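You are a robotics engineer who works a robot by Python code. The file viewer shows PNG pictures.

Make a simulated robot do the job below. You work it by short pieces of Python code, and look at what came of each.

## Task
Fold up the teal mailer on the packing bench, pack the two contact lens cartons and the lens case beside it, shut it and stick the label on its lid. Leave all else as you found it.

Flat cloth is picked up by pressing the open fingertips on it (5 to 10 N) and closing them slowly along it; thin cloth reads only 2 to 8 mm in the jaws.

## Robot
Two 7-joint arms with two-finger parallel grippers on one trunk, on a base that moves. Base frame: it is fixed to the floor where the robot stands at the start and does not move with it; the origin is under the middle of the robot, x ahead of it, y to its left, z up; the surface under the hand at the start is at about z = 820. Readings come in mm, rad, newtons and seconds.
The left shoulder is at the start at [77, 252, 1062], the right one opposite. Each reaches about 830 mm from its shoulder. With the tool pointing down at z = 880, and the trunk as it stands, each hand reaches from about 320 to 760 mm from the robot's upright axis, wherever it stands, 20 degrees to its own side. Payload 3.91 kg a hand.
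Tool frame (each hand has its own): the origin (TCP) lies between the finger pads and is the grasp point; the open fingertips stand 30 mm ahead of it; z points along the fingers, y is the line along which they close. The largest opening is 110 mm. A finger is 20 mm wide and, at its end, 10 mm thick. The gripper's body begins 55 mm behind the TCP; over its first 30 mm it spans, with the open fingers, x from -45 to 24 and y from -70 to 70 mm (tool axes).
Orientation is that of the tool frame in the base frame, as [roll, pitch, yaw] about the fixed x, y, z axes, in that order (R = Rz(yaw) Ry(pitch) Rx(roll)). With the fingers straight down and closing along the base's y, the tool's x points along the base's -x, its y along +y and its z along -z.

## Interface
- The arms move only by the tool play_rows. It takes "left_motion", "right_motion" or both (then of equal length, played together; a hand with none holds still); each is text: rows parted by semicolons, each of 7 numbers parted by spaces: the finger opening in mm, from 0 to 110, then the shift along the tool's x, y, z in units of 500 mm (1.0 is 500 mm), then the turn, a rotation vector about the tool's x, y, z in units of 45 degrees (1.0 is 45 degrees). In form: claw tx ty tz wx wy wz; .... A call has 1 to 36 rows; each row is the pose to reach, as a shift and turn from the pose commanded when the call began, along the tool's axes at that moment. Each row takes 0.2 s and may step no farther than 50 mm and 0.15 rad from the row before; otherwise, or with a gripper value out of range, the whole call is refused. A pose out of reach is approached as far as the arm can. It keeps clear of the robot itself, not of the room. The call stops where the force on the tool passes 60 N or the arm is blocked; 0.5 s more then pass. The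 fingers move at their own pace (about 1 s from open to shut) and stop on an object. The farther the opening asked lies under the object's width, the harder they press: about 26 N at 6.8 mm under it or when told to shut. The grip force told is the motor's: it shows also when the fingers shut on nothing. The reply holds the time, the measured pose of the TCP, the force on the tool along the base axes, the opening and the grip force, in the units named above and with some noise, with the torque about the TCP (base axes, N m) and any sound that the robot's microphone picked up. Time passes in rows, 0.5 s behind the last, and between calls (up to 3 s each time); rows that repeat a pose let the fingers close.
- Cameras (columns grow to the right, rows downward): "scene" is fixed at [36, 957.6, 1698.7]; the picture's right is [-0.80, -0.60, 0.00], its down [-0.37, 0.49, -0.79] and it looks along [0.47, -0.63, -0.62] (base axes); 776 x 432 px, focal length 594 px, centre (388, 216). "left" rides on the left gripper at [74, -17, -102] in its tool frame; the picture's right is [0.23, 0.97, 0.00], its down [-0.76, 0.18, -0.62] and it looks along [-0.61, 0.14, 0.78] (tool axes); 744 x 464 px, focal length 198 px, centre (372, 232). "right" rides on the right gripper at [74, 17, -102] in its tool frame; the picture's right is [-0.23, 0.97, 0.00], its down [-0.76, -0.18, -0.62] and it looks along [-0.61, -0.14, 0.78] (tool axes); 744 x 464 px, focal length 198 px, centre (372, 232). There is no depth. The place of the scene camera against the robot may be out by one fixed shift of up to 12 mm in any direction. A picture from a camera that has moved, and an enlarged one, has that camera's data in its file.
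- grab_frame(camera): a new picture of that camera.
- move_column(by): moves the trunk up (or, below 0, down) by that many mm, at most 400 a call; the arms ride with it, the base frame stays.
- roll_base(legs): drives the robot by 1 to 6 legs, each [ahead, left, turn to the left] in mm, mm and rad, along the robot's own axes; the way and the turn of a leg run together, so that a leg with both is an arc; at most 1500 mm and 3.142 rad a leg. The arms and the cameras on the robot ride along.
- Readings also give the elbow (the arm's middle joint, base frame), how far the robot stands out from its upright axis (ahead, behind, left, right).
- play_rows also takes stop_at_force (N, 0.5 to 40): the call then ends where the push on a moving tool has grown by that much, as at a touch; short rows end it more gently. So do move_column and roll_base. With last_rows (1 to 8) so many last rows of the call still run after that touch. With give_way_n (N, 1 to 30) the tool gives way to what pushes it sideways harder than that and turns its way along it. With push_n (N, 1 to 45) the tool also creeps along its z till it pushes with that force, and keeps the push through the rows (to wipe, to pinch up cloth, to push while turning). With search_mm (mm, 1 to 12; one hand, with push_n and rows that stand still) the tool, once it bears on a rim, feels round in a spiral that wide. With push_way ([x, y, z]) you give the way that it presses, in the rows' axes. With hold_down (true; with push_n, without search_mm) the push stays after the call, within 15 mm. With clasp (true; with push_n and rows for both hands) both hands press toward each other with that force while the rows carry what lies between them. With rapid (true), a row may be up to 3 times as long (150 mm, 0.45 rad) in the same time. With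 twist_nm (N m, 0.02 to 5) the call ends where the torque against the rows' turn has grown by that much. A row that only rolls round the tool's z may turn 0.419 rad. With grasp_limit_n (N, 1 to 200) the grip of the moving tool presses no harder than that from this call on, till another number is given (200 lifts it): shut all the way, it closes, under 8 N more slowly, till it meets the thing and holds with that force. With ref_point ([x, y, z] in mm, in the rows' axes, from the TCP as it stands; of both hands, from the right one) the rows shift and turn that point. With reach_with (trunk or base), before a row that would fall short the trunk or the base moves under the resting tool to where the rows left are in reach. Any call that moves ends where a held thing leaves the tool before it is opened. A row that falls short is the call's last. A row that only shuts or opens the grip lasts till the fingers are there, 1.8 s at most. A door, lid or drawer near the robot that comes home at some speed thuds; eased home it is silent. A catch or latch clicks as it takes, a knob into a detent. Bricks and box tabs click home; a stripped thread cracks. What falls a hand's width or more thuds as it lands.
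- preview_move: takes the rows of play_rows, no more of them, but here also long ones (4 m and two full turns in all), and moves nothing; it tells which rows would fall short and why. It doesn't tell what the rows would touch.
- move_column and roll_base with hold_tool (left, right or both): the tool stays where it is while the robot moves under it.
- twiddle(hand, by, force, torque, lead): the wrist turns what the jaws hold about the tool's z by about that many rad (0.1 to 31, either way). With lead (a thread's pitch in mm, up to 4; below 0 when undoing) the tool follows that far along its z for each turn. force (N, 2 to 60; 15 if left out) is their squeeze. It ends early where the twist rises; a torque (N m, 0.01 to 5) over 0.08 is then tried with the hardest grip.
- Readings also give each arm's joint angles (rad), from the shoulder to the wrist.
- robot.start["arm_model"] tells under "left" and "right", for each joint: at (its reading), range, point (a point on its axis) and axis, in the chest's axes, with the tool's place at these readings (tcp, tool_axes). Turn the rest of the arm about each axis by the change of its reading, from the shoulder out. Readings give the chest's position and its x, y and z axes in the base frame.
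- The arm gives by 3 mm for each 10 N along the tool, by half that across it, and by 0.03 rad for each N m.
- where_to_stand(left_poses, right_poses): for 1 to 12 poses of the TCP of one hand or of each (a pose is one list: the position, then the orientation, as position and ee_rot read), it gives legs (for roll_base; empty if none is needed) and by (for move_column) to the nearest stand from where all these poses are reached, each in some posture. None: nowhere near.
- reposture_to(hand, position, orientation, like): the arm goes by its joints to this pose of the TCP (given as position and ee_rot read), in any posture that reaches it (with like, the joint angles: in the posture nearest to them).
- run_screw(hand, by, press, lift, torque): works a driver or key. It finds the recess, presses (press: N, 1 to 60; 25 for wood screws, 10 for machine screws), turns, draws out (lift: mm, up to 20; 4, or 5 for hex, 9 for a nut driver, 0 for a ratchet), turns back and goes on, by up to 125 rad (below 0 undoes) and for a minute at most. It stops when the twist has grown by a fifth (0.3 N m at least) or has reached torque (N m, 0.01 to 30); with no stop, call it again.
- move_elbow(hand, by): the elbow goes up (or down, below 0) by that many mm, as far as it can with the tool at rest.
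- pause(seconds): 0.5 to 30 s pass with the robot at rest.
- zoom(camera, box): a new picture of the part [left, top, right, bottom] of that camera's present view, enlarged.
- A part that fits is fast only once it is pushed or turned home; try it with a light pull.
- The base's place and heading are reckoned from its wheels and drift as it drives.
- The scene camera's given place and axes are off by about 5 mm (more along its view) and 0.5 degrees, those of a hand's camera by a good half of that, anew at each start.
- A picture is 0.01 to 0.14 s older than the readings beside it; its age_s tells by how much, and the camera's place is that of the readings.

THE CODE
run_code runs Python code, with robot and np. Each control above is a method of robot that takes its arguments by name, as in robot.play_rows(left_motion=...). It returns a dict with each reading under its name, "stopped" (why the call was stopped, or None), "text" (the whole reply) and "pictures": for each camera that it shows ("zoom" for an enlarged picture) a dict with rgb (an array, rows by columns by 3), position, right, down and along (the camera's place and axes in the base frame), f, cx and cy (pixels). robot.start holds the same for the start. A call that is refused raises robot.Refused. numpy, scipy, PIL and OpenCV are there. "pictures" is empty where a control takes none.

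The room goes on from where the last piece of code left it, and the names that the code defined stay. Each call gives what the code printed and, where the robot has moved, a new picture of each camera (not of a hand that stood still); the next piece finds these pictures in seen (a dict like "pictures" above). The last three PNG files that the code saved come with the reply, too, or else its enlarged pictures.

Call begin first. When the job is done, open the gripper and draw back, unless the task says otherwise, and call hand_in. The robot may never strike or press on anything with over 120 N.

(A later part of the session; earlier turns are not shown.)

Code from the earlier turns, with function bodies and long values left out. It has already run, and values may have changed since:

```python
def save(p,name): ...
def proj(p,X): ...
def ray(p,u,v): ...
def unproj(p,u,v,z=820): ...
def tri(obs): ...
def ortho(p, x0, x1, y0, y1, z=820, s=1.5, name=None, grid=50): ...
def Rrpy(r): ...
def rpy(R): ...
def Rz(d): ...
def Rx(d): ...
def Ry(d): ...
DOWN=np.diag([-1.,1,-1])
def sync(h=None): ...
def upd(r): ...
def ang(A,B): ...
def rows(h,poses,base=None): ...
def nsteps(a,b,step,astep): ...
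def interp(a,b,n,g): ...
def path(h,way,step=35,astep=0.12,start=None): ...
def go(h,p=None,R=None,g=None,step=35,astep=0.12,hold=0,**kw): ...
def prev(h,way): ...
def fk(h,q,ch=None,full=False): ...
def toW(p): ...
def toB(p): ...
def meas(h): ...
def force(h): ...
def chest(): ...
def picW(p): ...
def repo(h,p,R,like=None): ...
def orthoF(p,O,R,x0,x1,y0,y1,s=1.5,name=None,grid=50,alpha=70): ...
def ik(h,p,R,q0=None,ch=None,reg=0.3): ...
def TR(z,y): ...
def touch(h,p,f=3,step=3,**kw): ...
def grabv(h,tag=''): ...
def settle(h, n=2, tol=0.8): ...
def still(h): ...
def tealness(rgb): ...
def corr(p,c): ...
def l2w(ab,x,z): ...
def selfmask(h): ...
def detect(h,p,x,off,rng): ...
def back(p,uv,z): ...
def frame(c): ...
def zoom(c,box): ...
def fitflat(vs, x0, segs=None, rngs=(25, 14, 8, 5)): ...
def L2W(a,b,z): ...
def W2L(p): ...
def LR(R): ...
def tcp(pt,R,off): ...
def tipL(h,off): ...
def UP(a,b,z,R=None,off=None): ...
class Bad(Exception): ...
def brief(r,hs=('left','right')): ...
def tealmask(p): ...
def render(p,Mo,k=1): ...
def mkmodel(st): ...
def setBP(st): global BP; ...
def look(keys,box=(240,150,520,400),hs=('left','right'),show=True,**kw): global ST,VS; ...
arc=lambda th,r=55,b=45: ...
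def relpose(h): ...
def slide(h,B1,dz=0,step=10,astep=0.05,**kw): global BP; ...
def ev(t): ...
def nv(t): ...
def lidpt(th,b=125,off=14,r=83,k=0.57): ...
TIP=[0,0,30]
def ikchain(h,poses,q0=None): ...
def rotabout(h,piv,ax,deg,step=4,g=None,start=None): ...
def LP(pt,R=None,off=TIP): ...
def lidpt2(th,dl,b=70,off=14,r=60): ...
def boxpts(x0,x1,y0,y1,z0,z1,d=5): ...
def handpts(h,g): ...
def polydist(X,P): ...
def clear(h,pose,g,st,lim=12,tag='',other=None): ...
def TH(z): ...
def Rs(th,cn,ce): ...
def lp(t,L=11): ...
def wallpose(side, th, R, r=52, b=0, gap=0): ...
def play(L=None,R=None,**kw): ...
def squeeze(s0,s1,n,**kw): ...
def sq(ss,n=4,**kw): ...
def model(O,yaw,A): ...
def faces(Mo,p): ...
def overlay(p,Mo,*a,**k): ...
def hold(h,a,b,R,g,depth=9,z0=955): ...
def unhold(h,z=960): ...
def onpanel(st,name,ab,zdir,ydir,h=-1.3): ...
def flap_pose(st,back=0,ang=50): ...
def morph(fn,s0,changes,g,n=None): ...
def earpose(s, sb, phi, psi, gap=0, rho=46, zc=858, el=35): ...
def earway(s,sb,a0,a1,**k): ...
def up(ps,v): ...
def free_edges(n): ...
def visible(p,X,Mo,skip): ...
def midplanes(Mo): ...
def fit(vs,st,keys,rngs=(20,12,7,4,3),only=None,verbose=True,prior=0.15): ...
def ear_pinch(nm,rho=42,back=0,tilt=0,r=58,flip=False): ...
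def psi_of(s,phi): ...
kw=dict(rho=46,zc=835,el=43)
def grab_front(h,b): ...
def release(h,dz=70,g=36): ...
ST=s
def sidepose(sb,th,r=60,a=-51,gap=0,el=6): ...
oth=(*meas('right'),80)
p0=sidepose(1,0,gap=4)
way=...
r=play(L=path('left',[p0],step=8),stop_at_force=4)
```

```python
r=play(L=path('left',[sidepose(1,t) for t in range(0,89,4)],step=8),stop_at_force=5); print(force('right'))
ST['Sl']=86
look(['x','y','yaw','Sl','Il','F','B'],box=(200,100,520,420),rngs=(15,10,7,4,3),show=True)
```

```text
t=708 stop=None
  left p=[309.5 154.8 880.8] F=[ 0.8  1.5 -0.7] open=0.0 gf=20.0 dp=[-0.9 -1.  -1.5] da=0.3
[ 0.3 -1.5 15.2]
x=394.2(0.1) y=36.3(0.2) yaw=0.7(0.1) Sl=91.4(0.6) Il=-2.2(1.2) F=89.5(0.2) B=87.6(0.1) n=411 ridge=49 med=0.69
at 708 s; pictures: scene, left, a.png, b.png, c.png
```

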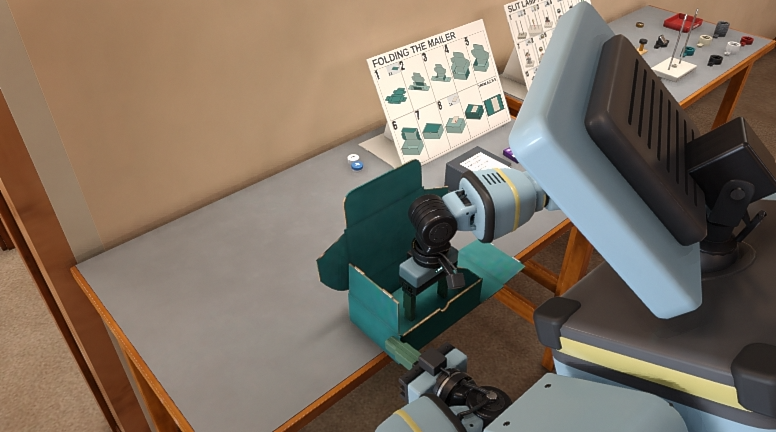

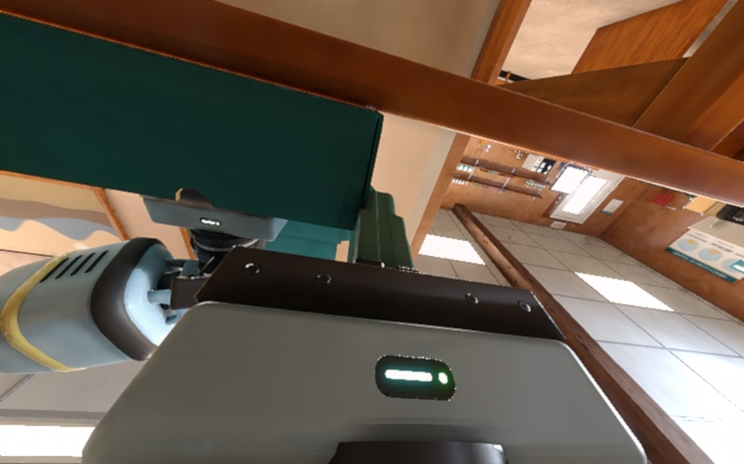

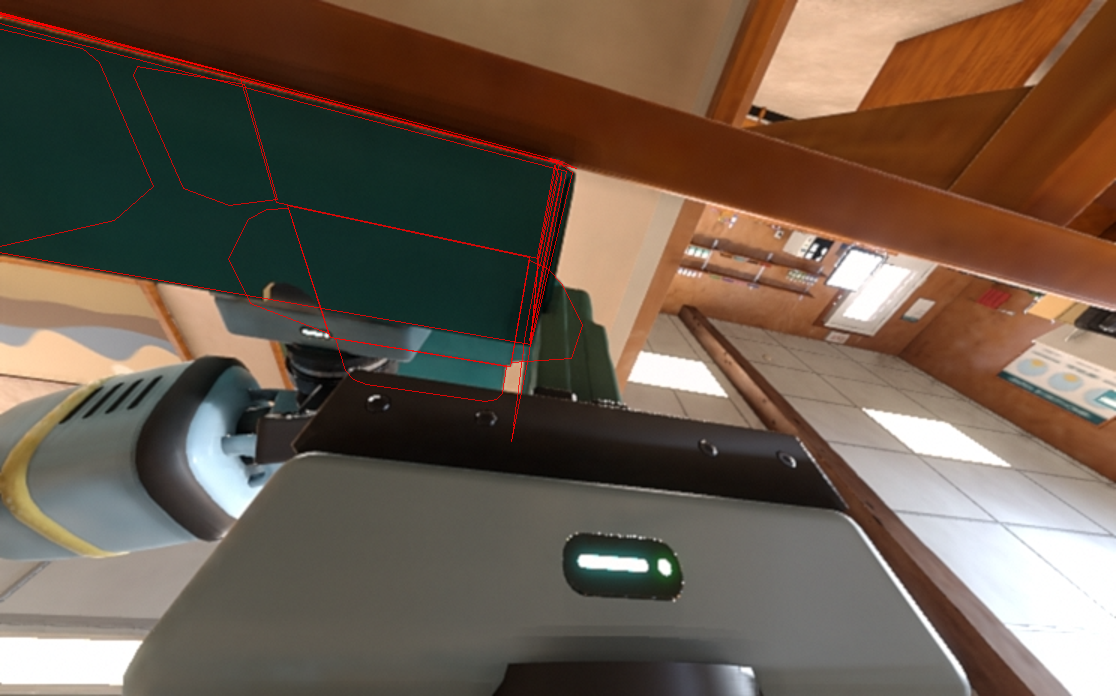

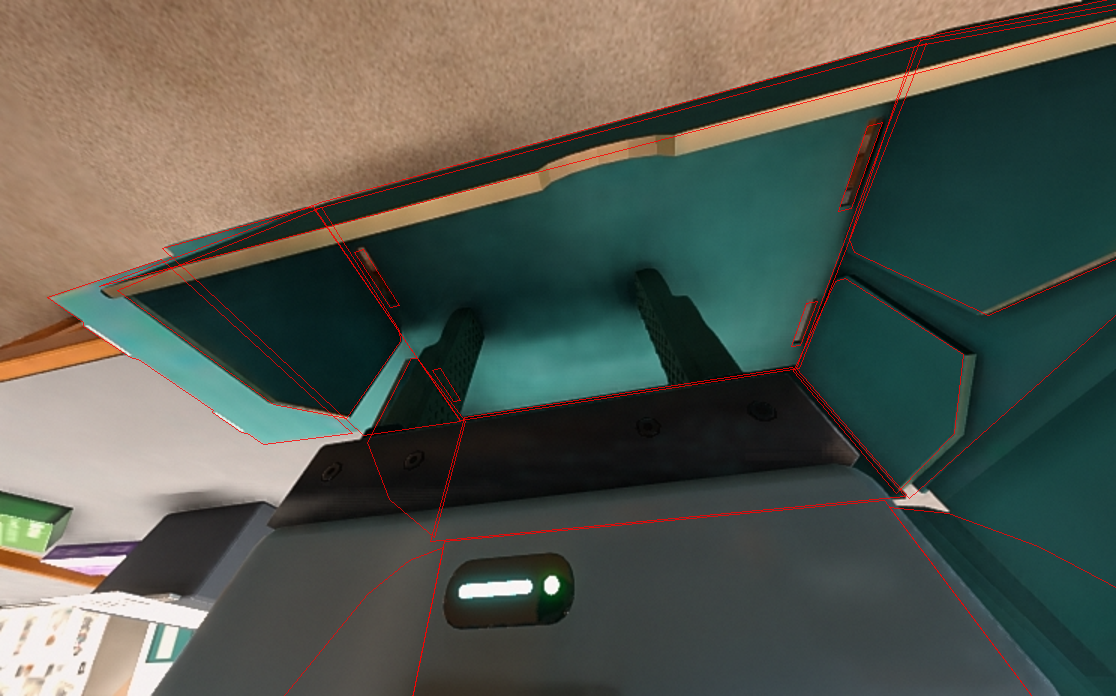

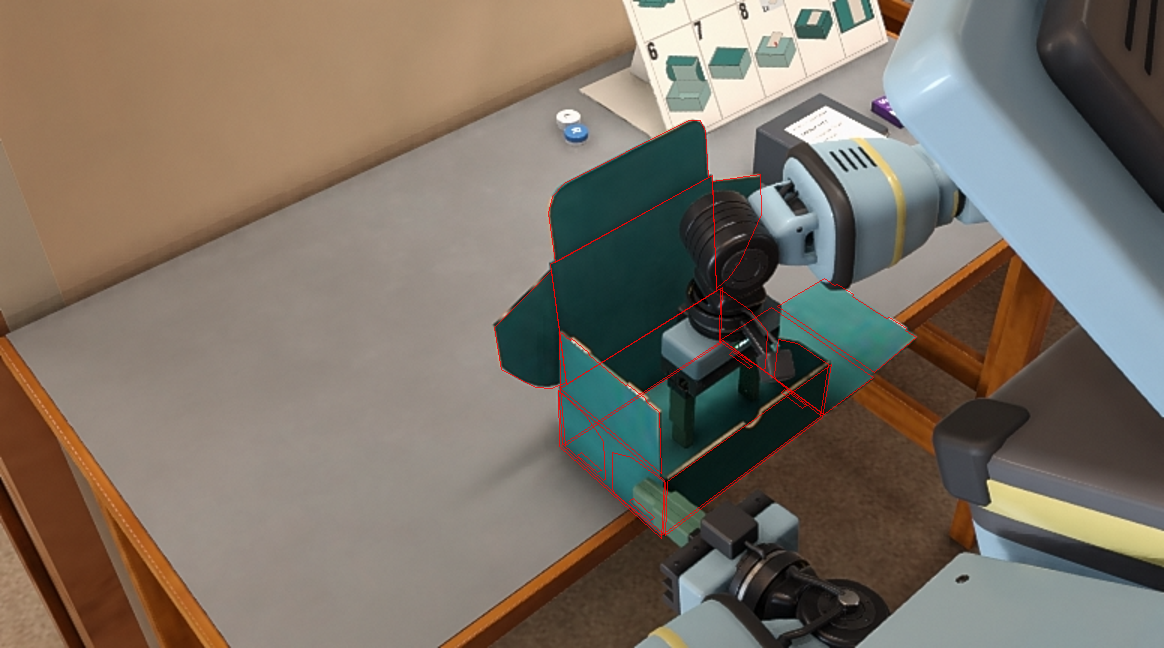

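```python
ST.update(x=393.8,y=35.9,yaw=0.9); setBP(ST)
play(L=path('left',[sidepose(1,t) for t in range(84,43,-8)]+[up(sidepose(1,44),[-45,0,0])],step=12),quiet=True)
play(L=path('left',[LP((-110,150,900),LR(Ry(-45)@DOWN)),LP((-105,150,990),LR(Ry(-15)@DOWN))],step=25),quiet=True)
unhold('right',965)
ST.update(Sl=57,Il=0)
go('right',L2W(-60,-170,965),quiet=True,step=25)
go('left',L2W(-40,100,1010),LR(DOWN),80,quiet=True,step=25)
look(['x','y','yaw','Sl','F','B'],box=(200,100,520,420),rngs=(15,10,7,4,3),show=False)
overlay(VS[0][1],mkmodel(ST),'a.png',k=1.5)
go('left',L2W(-2,25,990),quiet=True)
hold('left',-2,25,LR(DOWN),80,depth=8)
oth=(*meas('left'),80)
p0=sidepose(-1,0,gap=4)
way=[(*LP((-100,-160,920),LR(Ry(-20)@DOWN)),0),LP((-110,-160,850),LR(Ry(-45)@DOWN)),LP((-100,-165,812),LR(Ry(-70)@DOWN)),up(p0,[-35,0,0])]
clear('right',p0,0,ST,lim=15)
play(R=path('right',way,step=25)); settle('right')
r=play(R=path('right',[p0],step=8),stop_at_force=4); print(tipL('right',TIP))
```

```text
PREVIEW: left hand would fall short: row 4, 5, 6, 7, 8, 9, 10, 11 (row 4: joint 4 at its end (1 is at the shoulder); short by 10.0 mm and 0.087 rad; another posture of the arm reaches the last pose; with reach_with the robot looks for a place from which the rows are in reach)
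Traceback (most recent call last):
  File "code78", line 4, in <module>
    play(L=path('left',[LP((-110,150,900),LR(Ry(-45)@DOWN)),LP((-105,150,990),LR(Ry(-15)@DOWN))],step=25),quiet=True)
    ~~~~^^^^^^^^^^^^^^^^^^^^^^^^^^^^^^^^^^^^^^^^^^^^^^^^^^^^^^^^^^^^^^^^^^^^^^^^^^^^^^^^^^^^^^^^^^^^^^^^^^^^^^^^^^^^^
  File "code45", line 5, in play
    r=_play1(L=L,R=R,**kw)
  File "code24", line 10, in play
    if 'every row is in reach' not in t: print('PREVIEW:',t); raise Bad('preview')
                                                              ^^^^^^^^^^^^^^^^^^^^
Bad: preview
at 711 s; pictures: scene, left
```

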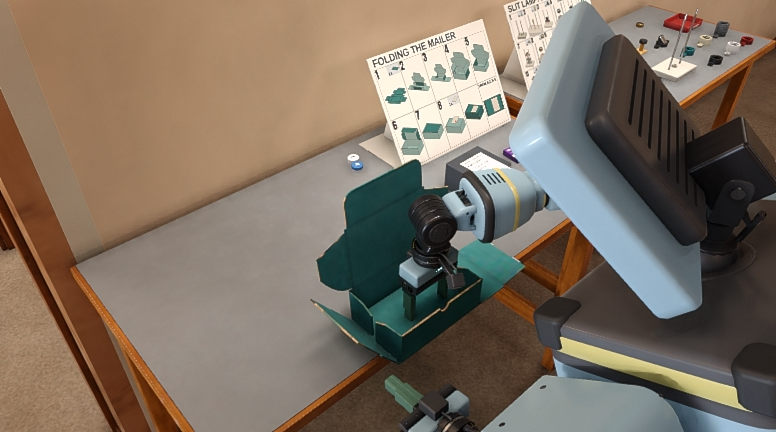

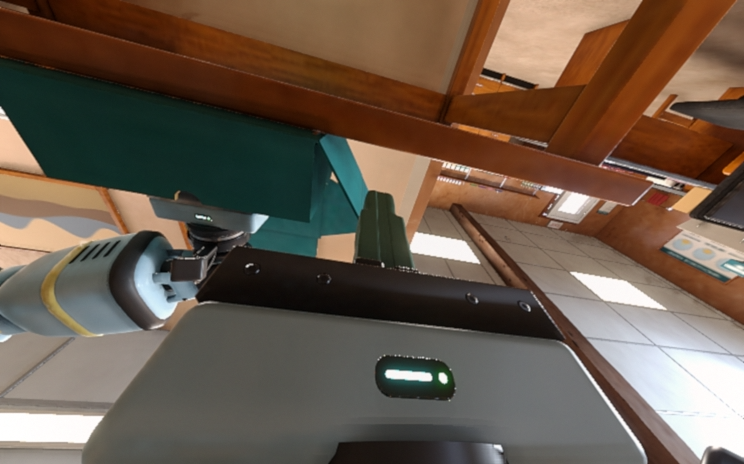

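```python
way=[LP((-100,125,835),LR(Ry(-65)@DOWN)),LP((-102,115,840),LR(Ry(-40)@DOWN)),LP((-108,125,880),LR(Ry(-18)@DOWN)),LP((-108,140,970),LR(Ry(-8)@DOWN))]
for w in way: clear('left',w,0,{**ST,'Sl':57},lim=20,other=(*meas('right'),80))
play(L=path('left',way,step=25),quiet=True)
unhold('right',965)
ST.update(Sl=57,Il=0)
go('right',L2W(-60,-170,965),quiet=True,step=25)
go('left',L2W(-40,100,1015),LR(DOWN),80,quiet=True,step=25)
look(['x','y','yaw','Sl','F','B'],box=(200,100,520,420),rngs=(15,10,7,4,3),show=False)
overlay(VS[0][1],mkmodel(ST),'a.png',k=1.5)
go('left',L2W(-2,25,990),quiet=True)
hold('left',-2,25,LR(DOWN),80,depth=8)
oth=(*meas('left'),80)
p0=sidepose(-1,0,gap=4)
way=[(*LP((-105,-140,910),LR(Ry(-15)@DOWN)),0),LP((-105,-135,840),LR(Ry(-40)@DOWN)),LP((-100,-160,812),LR(Ry(-70)@DOWN)),up(p0,[-35,0,0])]
clear('right',p0,0,ST,lim=15)
play(R=path('right',way,step=25)); settle('right')
r=play(R=path('right',[p0],step=8),stop_at_force=4); print(tipL('right',TIP))
```

```text
x=394.4(0.1) y=36.6(0.2) yaw=0.7(0.0) Sl=56.0(0.1) F=89.3(0.3) B=87.4(0.1) n=444 ridge=74 med=0.61
t=727 stop=None
  left p=[392.5  62.  852.4] F=[-2.   2.9 15.6] open=80.0 gf=0.1 dp=[0.4 0.5 7.8] da=0.1
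 tip-TABLE 11; tip-Sr 6; tip-Ir 13; finger-Sr 10
t=731 stop=None
  right p=[ 280.7 -134.3  799.8] F=[-0.2 -0.6 -0.5] open=0.0 gf=20.2 dp=[-0.1 -1.4 -7.6] da=0.4
t=734 stop=None
  right p=[ 316.3 -132.6  806.4] F=[ 0.5  0.7 -0.4] open=0.0 gf=19.9 dp=[ 0.6 -0.2 -1. ] da=0.3
[ -50.4 -168.3  803.4]
at 734 s; pictures: scene, right, left, a.png
```

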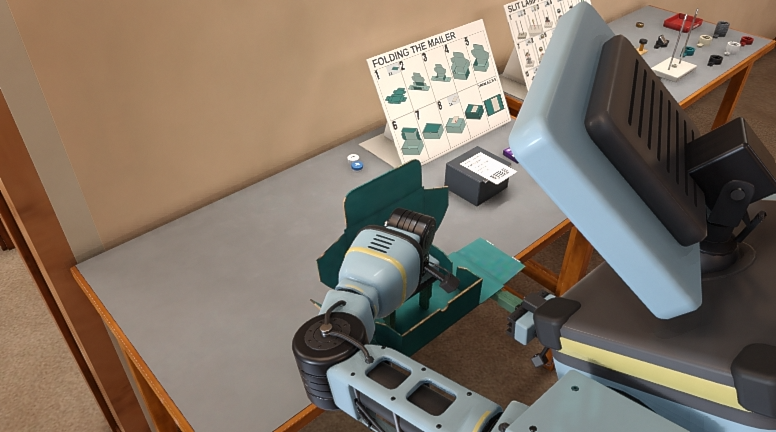

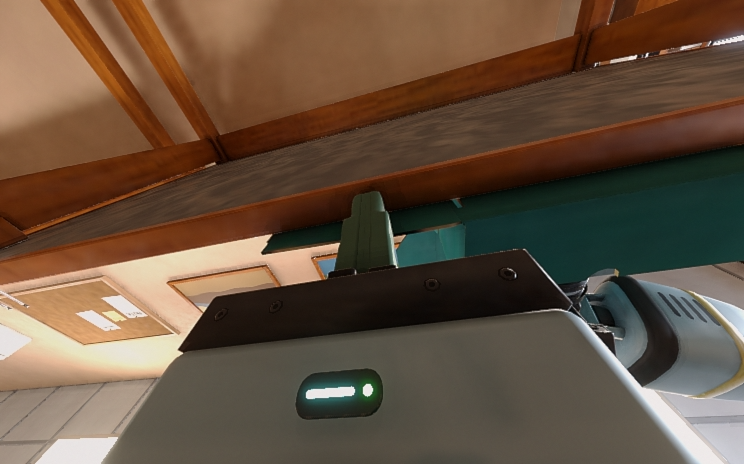

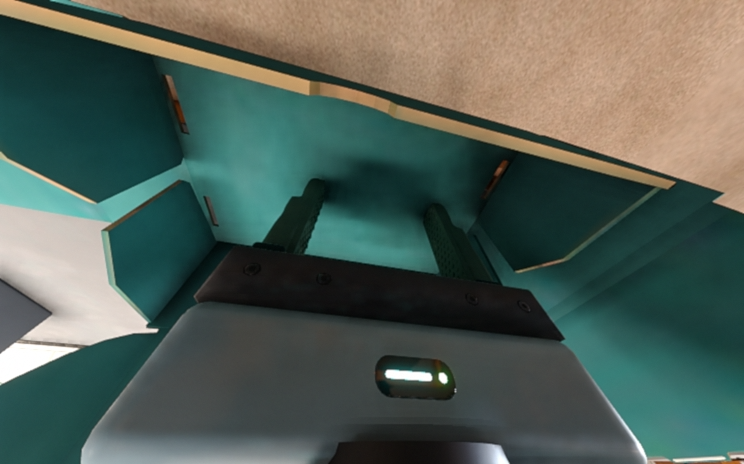

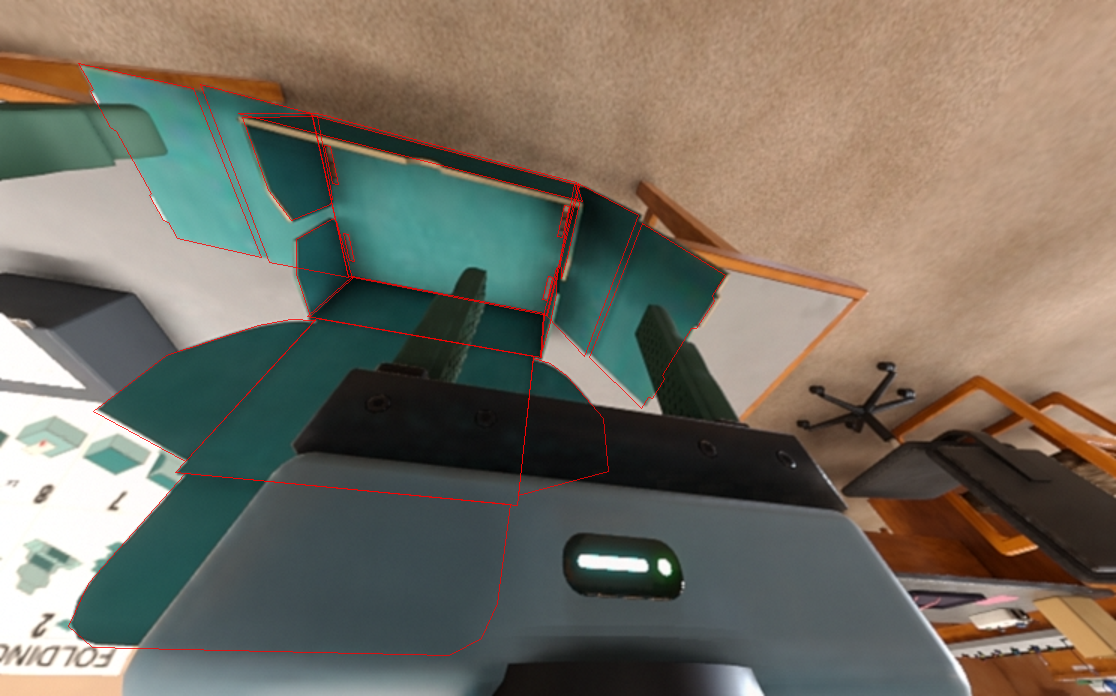

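```python
r=play(R=path('right',[sidepose(-1,t) for t in range(0,89,4)],step=8),stop_at_force=5); print(force('left'))
ST['Sr']=88
look(['x','y','yaw','Sr','F','B'],box=(200,100,520,420),rngs=(15,10,7,4,3),show=False)
overlay(VS[2][1],mkmodel(ST),'a.png',k=1.5)
assert not r['stopped']
ST.update(x=394.2,y=36.4,yaw=0.8); setBP(ST)
play(R=path('right',[sidepose(-1,t) for t in range(84,43,-8)]+[up(sidepose(-1,44),[-45,0,0])],step=12),quiet=True)
way=[LP((-100,-125,835),LR(Ry(-65)@DOWN)),LP((-102,-115,840),LR(Ry(-40)@DOWN)),LP((-108,-125,880),LR(Ry(-18)@DOWN)),LP((-108,-140,970),LR(Ry(-8)@DOWN))]
play(R=path('right',way,step=25),quiet=True)
unhold('left',1000)
ST['Sr']=56
look(['x','y','yaw','Sr','Sl','F','B'],box=(200,100,520,420),rngs=(15,10,7,4,3),show=False)
overlay(VS[1][1],mkmodel(ST),'b.png',k=1.5)
```

```text
t=739 stop=None
  right p=[315.2 -86.2 881.6] F=[-0.3 -2.3 -0.2] open=0.0 gf=20.0 dp=[ 0.  -0.  -0.7] da=0.3
[-2.3  3.7 15.9]
x=395.4(0.1) y=35.4(0.2) yaw=1.0(0.1) Sr=88.7(0.2) F=89.1(0.2) B=87.8(0.1) n=323 ridge=45 med=0.69
x=395.2(0.1) y=36.3(0.2) yaw=0.8(0.1) Sr=51.2(0.4) Sl=52.2(0.3) F=89.3(0.2) B=87.8(0.2) n=347 ridge=71 med=0.58
at 748 s; pictures: scene, right, left, a.png, b.png
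```

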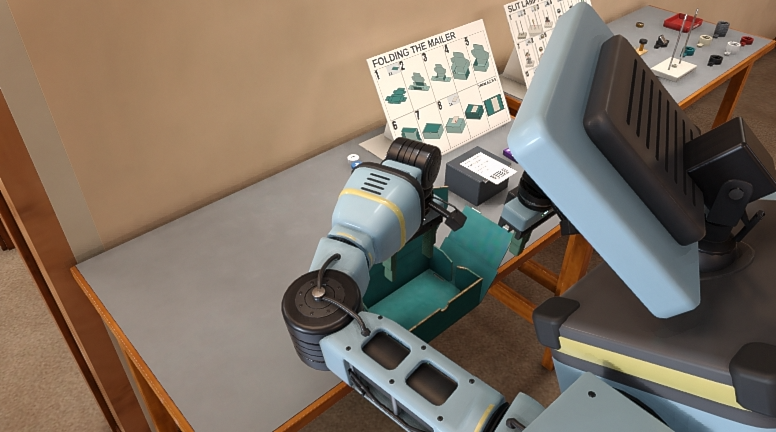

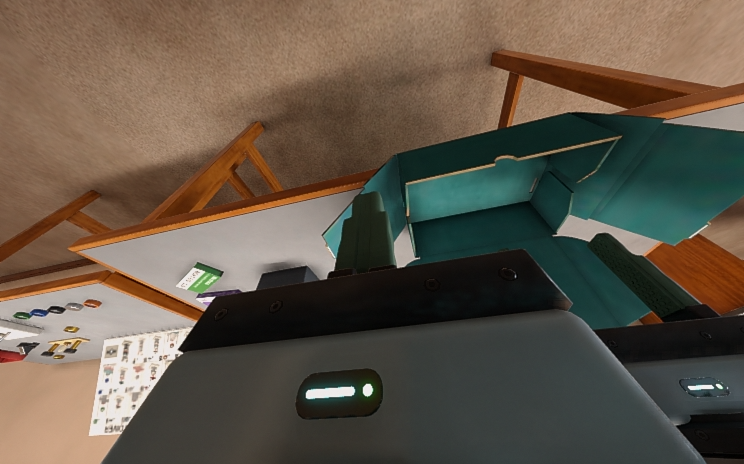

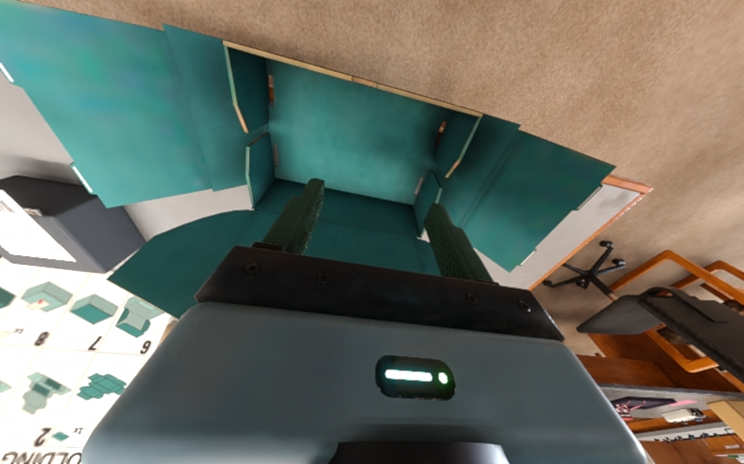

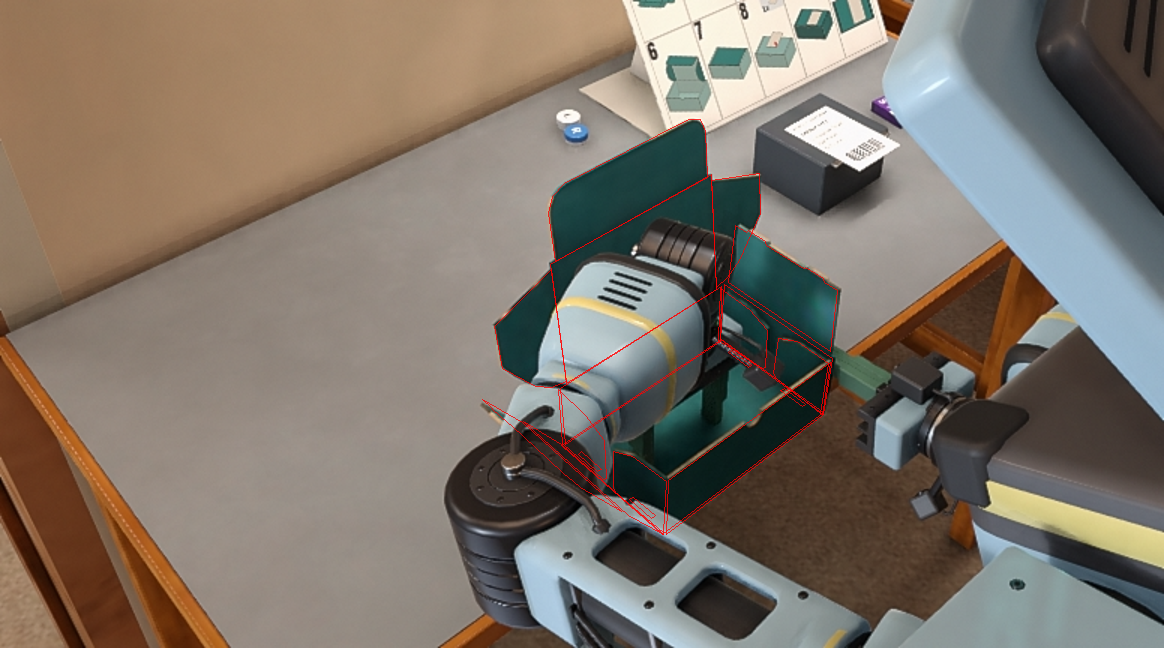

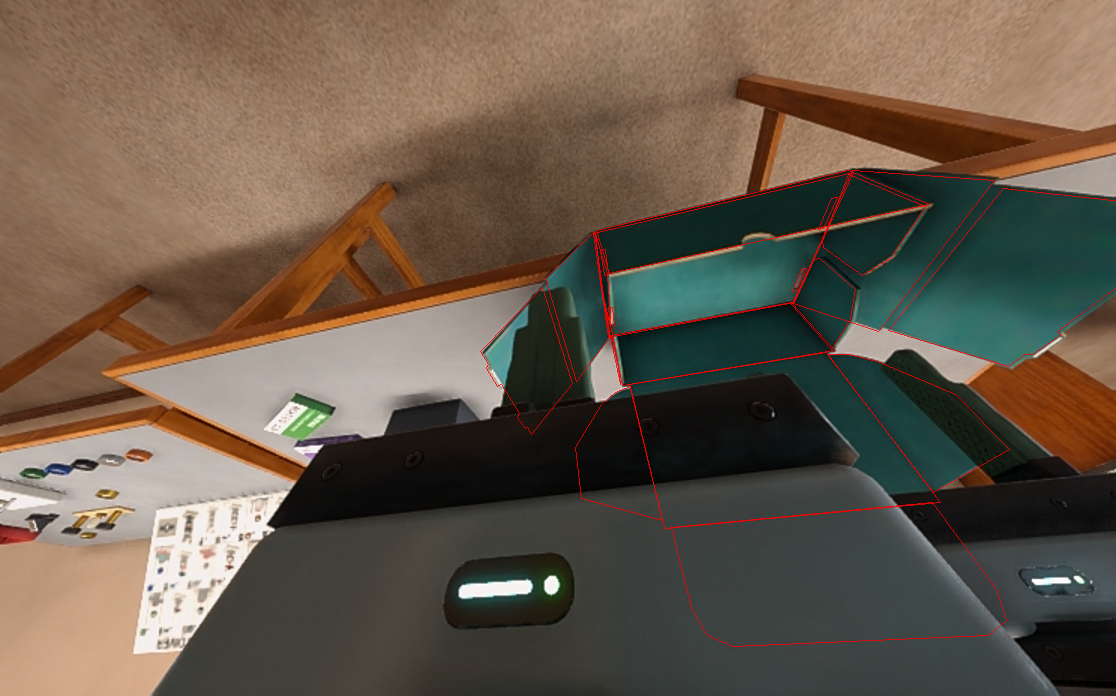

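```python
go('left',L2W(-30,260,1030),LR(DOWN),60,quiet=True,step=25)
go('right',L2W(-85,-60,975),LR(Rz(45)@DOWN),36,quiet=True,step=25)
grab_front('right',-30); slide('right',[440,35,0.9],dz=0.5); release('right',dz=80)
look(['x','y','yaw','Sr','Sl','F','B'],box=(200,100,520,420),rngs=(10,7,4,3),show=False)
hold('right',-10,-58,LR(Rz(90)@DOWN),70,depth=9)
def d2(t): return np.array([np.cos(np.radians(t)),np.sin(np.radians(t))])
def rollpose(sb,Sa,I,tau,w=None,m=None,rho=53,gap=0,a=0):
    H2=np.array([108,821.7])+75.5*d2(Sa)+6*d2(Sa+I/2); n=d2(Sa+I+90)
    C=H2+rho*d2(Sa+I)-(1.6+gap)*n
    zt=d2(-90-tau); yo=d2(-tau)
    pad=C-max(0,(-8*yo-0.8*zt)@n)*n
    if (-8*yo)@n>0: pad=pad+0*yo
    if w is None: w=(109.6+m-pad[0])/yo[0]
    T=pad+yo*w/2-30*zt
    return L2W(a,sb*T[0],T[1]),LR(Rx(-sb*tau)@DOWN),float(w)
RP1=[(52,0,45),(60,5,42),(68,9,39),(75,12,36),(82,16,33),(89,20,30),(89,30,28),(89,40,26),(89,50,24),(89,60,23),(89,70,22),(89,80,21),(89,90,20)]
oth=(*meas('right'),70)
for Sa,I,tau in RP1[::2]:
    p=rollpose(1,Sa,I,tau,w=72); clear('left',p,72,{**ST,'Sl':Sa,'Il':I},lim=14,tag='%d %d'%(Sa,I),other=oth)
for I,tau,m in ((100,19,7),(110,18,4),(130,14,2.5),(150,8,2),(170,3,1.5),(178,0,1)):
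    p=rollpose(1,89,I,tau,m=m); clear('left',p,p[2],{**ST,'Sl':89,'Il':I},lim=14,tag='I=%d w=%.1f'%(I,p[2]),other=oth)
ikchain('left',[rollpose(1,52,0,45,w=72)[:2],rollpose(1,89,90,20,w=72)[:2],rollpose(1,89,178,0,m=1)[:2]])
```

```text
t=761 stop=None
  right p=[325.6   3.8 879.3] F=[-0.2  0.9 -0.1] open=2.6 gf=26.6 dp=[-0.5 -1.6 -0.7] da=0.5
t=762 stop=None
  right p=[370.4   3.8 879.8] F=[0.3 1.  0.5] open=2.6 gf=26.2 dp=[-0.5 -0.1 -0.7] da=0.8
x=436.9(0.2) y=34.6(0.2) yaw=0.9(0.1) Sr=53.4(0.5) Sl=55.0(0.2) F=91.5(0.3) B=87.2(0.1) n=281 ridge=64 med=0.73
t=772 stop=None
  right p=[428.5 -25.4 852.3] F=[-0.7 -1.9 12.8] open=69.6 gf=0.1 dp=[ 0.7 -1.8  8.7] da=0.2
52 0 tip-Il 1; finger-Il 11
68 9 tip-Il 0
82 16 tip-Il 1
89 30 tip-Il 1
89 50 tip-Il 1
89 70 tip-Il 3
89 90 tip-FEl 14; tip-Sl 12; tip-Il 3
I=100 w=68.1 tip-FEl 10; tip-BEl 11; tip-Sl 9; tip-Il 3
I=110 w=62.8 tip-FEl 7; tip-BEl 8; tip-Sl 6; tip-Il 3
I=130 w=51.9 tip-FEl 6; tip-BEl 7; tip-Sl 5; tip-Il 3; finger-FEl 14; finger-Sl 11
I=150 w=37.1 tip-FEl 5; tip-BEl 6; tip-Sl 4; tip-Il 3; finger-FEl 9; finger-BEl 10; finger-Sl 8; finger-Il 14
I=170 w=19.5 tip-FEl 5; tip-BEl 6; tip-Sl 4; tip-Il 3; finger-FEl 6; finger-BEl 7; finger-Sl 5; finger-Il 7
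I=178 w=11.7 tip-FEl 4; tip-BEl 5; tip-Sl 3; tip-Il 3; finger-FEl 4; finger-BEl 5; finger-Sl 2; finger-Il 4
[1.55, 0.87, -1.08, 1.4, 1.97, -1.29, 0.37] err 0.0 elbow [ 141.4  520.6 1045.9] wrist [ 430.9  413.8 1052. ]
[1.78, 0.51, -1.32, 1.46, 1.55, -1.39, 0.92] err 0.0 elbow [ 223.6  420.  1074.4] wrist [ 434.3  195.8 1098.5]
[1.83, 0.38, -1.49, 1.36, 1.39, -1.54, 1.0] err 0.0 elbow [ 240.6  378.3 1080.7] wrist [ 435.2  139.4 1064.6]
at 772 s; pictures: scene, right, left, 997_zoom.png
```

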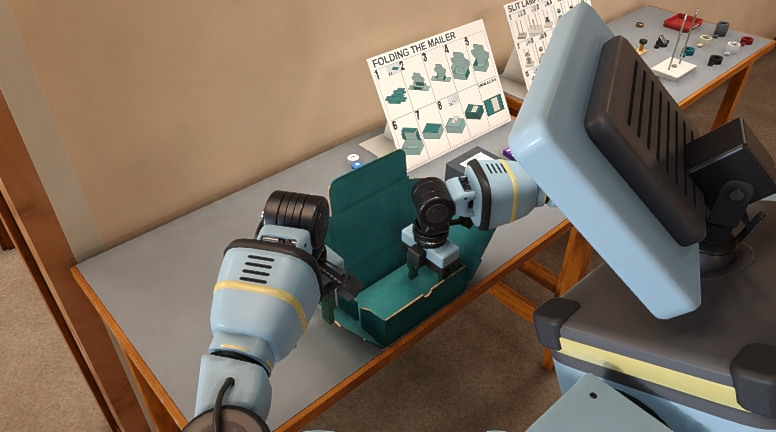

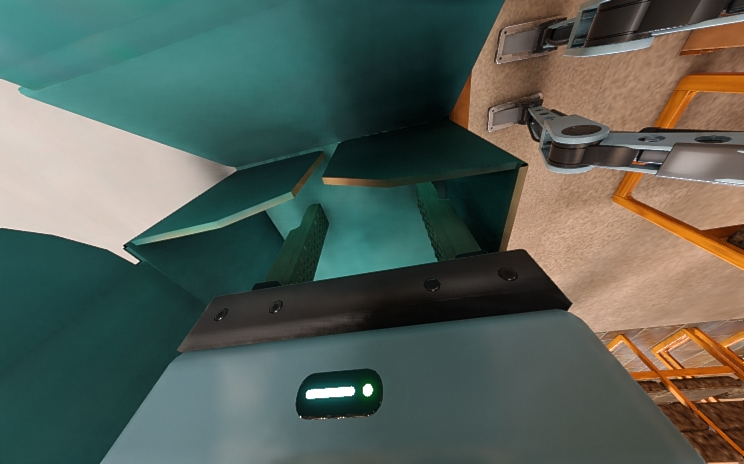

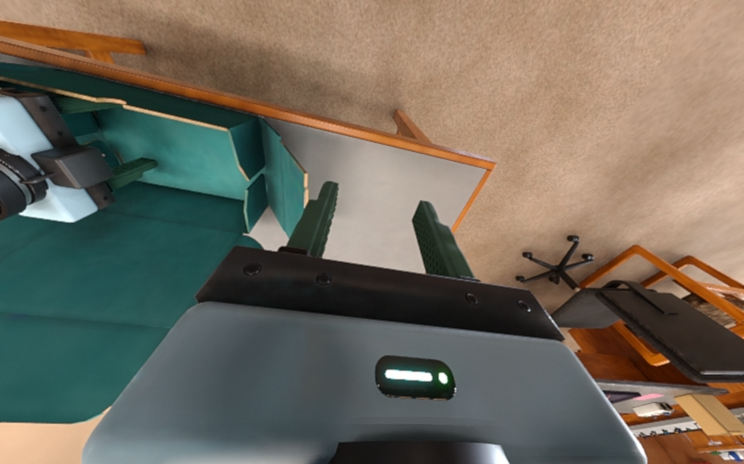

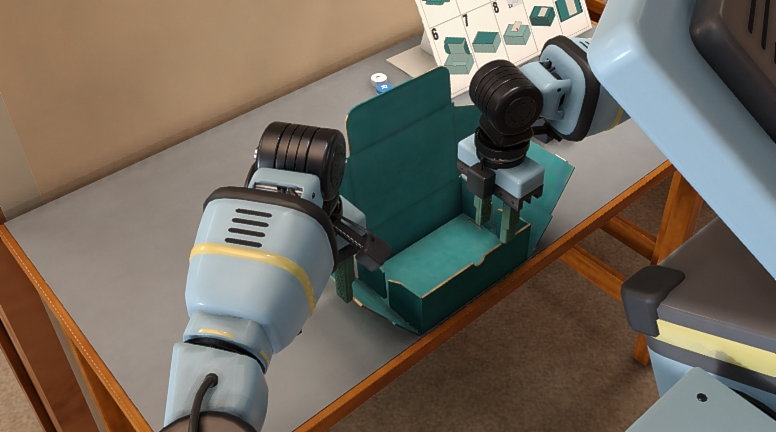

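```python
import inspect
look(['x','y','yaw','Sl','Sr'],box=(200,100,520,420))
print(ST)
print(meas('left'),meas('right'),force('right'))
for (Sa,I,tau) in RP1:
    p=rollpose(1,Sa,I,tau,w=72); print(Sa,I,tau,np.round(W2L(p[0]),1),round(p[2],1))
for I,tau,m in [(100,19,7),(110,18,4),(130,14,2.5),(150,8,2),(170,3,1.5),(178,0,1)]:
    p=rollpose(1,89,I,tau,m=m); print(I,tau,np.round(W2L(p[0]),1),round(p[2],1))
```

```text
x=437.3(0.1) y=34.6(0.2) yaw=1.0(0.1) Sl=55.1(0.2) Sr=53.6(0.5) n=257 ridge=37 med=0.74
{'x': 437.2911566489623, 'y': 34.63083942637364, 'yaw': 1.0440911907612824, 'F': 91.49849974749145, 'z': 0, 'pitch': 0, 'B': 87.16547417534237, 'L': -4, 'LFl': 1.08797047334644, 'T': -0.6571781119996128, 'pv': 1.0, 'FEl': 87.5, 'FEr': 88, 'BEl': 88.5, 'BEr': 89, 'Sl': 55.12681969852817, 'Il': 0, 'Sr': 53.60988969727393}
(array([ 362.9,  296.6, 1022.3]), array([[-1., -0., -0.],
       [-0.,  1.,  0.],
       [ 0.,  0., -1.]])) (array([428.5, -25.4, 852.3]), array([[ 0., -1., -0.],
       [-1., -0.,  0.],
       [-0.,  0., -1.]])) [-1.2 -1.8 12.1]
52 0 45 [  0.  244.9 917.6] 72.0
60 5 42 [ -0.  225.9 934.8] 72.0
68 9 39 [ -0.  205.1 947.8] 72.0
75 12 36 [  0.  185.9 956.2] 72.0
82 16 33 [  0.  164.7 961.5] 72.0
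89 20 30 [ -0.  143.2 963.2] 72.0
89 30 28 [  0.  132.7 961.5] 72.0
89 40 26 [ -0.  122.8 957.9] 72.0
89 50 24 [ -0.  114.  952.6] 72.0
89 60 23 [  0.  106.8 944.9] 72.0
89 70 22 [  0.  101.7 937. ] 72.0
89 80 21 [  0.   98.2 928.6] 72.0
89 90 20 [  0.   96.3 919.9] 72.0
100 19 [  0.   94.2 911.7] 68.1
110 18 [  0.   93.  903.8] 62.8
130 14 [  0.   94.2 890.5] 51.9
150 8 [ -0.   97.4 881.4] 37.1
170 3 [ -0.  103.  875.5] 19.5
178 0 [  0.  104.8 874.6] 11.7
at 772 s; pictures: scene, a.png, b.png, c.png
```

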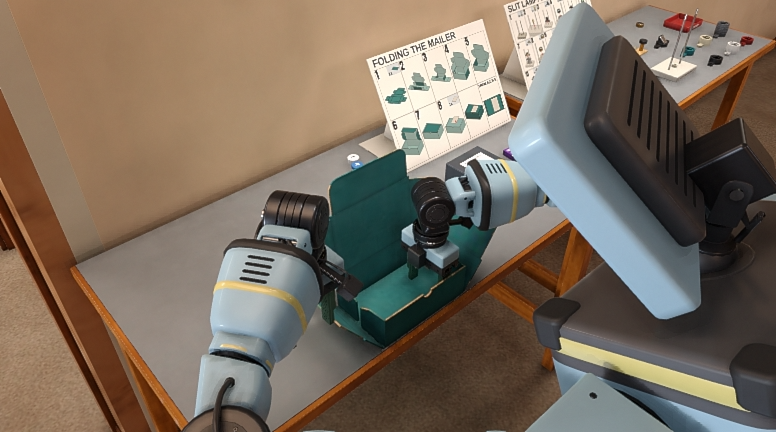

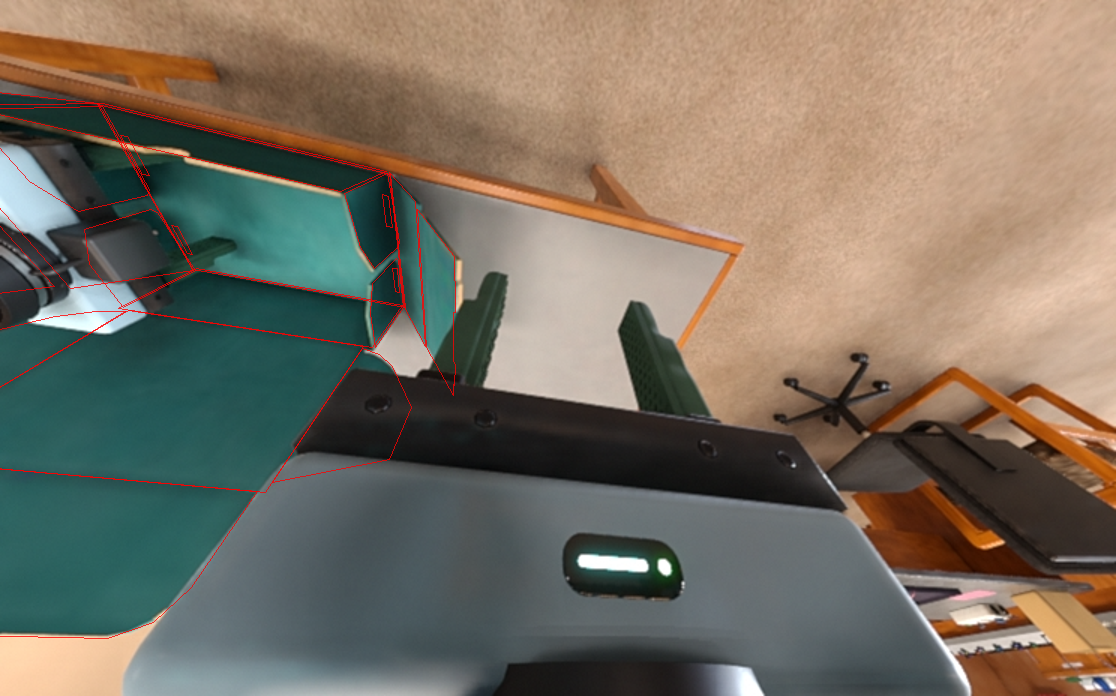

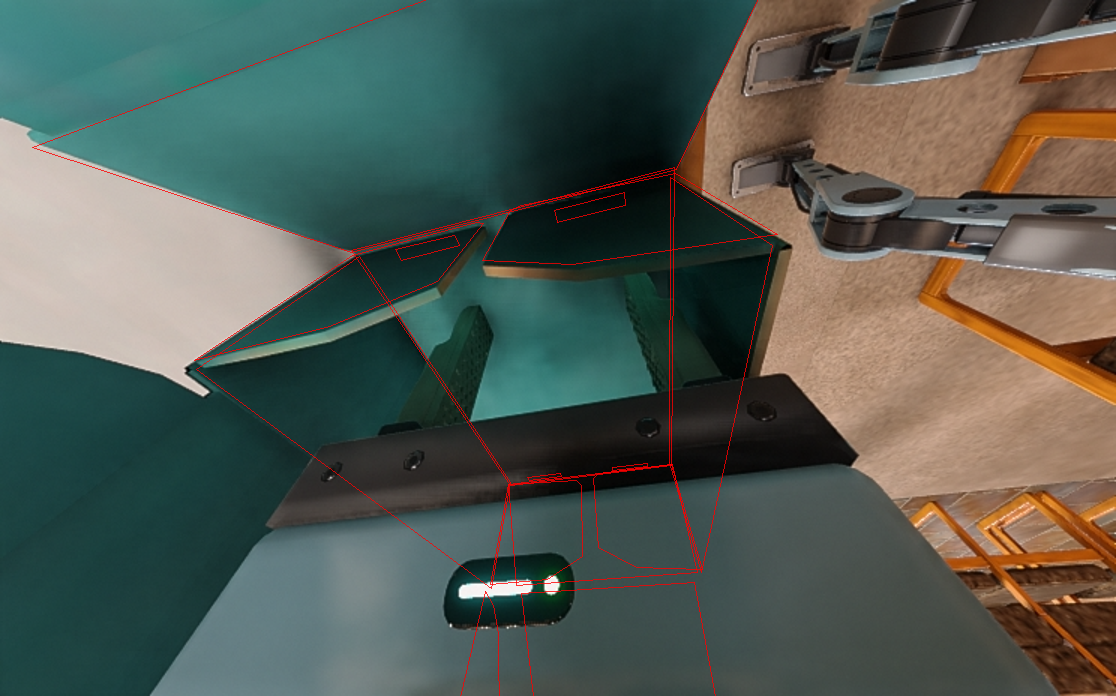

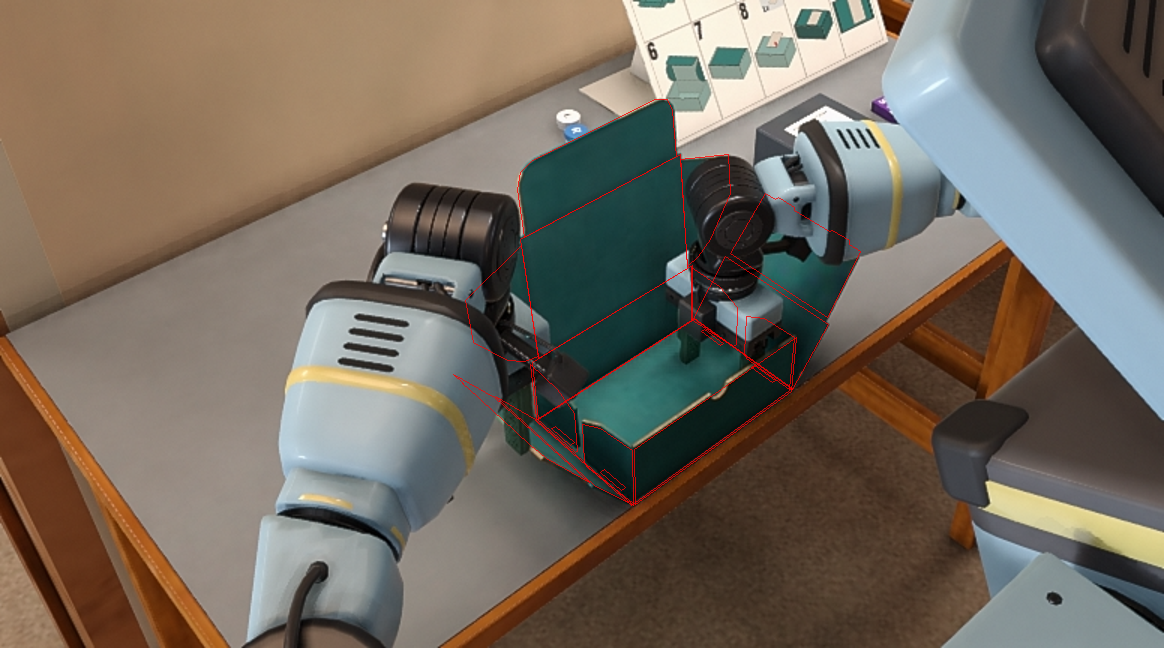

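```python
p0=rollpose(1,55,0,45,w=72,gap=8)
pfar=rollpose(1,55,0,45,w=72,gap=30)
clear('left',pfar,72,ST,tag='far'); clear('left',p0,72,ST,tag='near')
P=path('left',[(L2W(0,290,1010),pfar[1],72),(pfar[0],pfar[1],72)],step=25)
for q in P[::2]: clear('left',q,72,ST,tag='p')
r=play(L=P,quiet=True)
go('left',p0[0],p0[1],72,step=8,quiet=True); settle('left')
print(meas('left'),force('left'),force('right'))
look([],box=(200,100,520,420))
```

```text
far 
near tip-Il 9
p 
p 
p 
p 
p 
p 
(array([431.5, 279.8, 918.8]), array([[-1. , -0. ,  0. ],
       [-0. ,  0.7, -0.7],
       [ 0. , -0.7, -0.7]])) [0.7 0.4 0.7] [-0.8 -1.9 12.8]
at 778 s; pictures: scene, left, a.png, b.png, c.png
```

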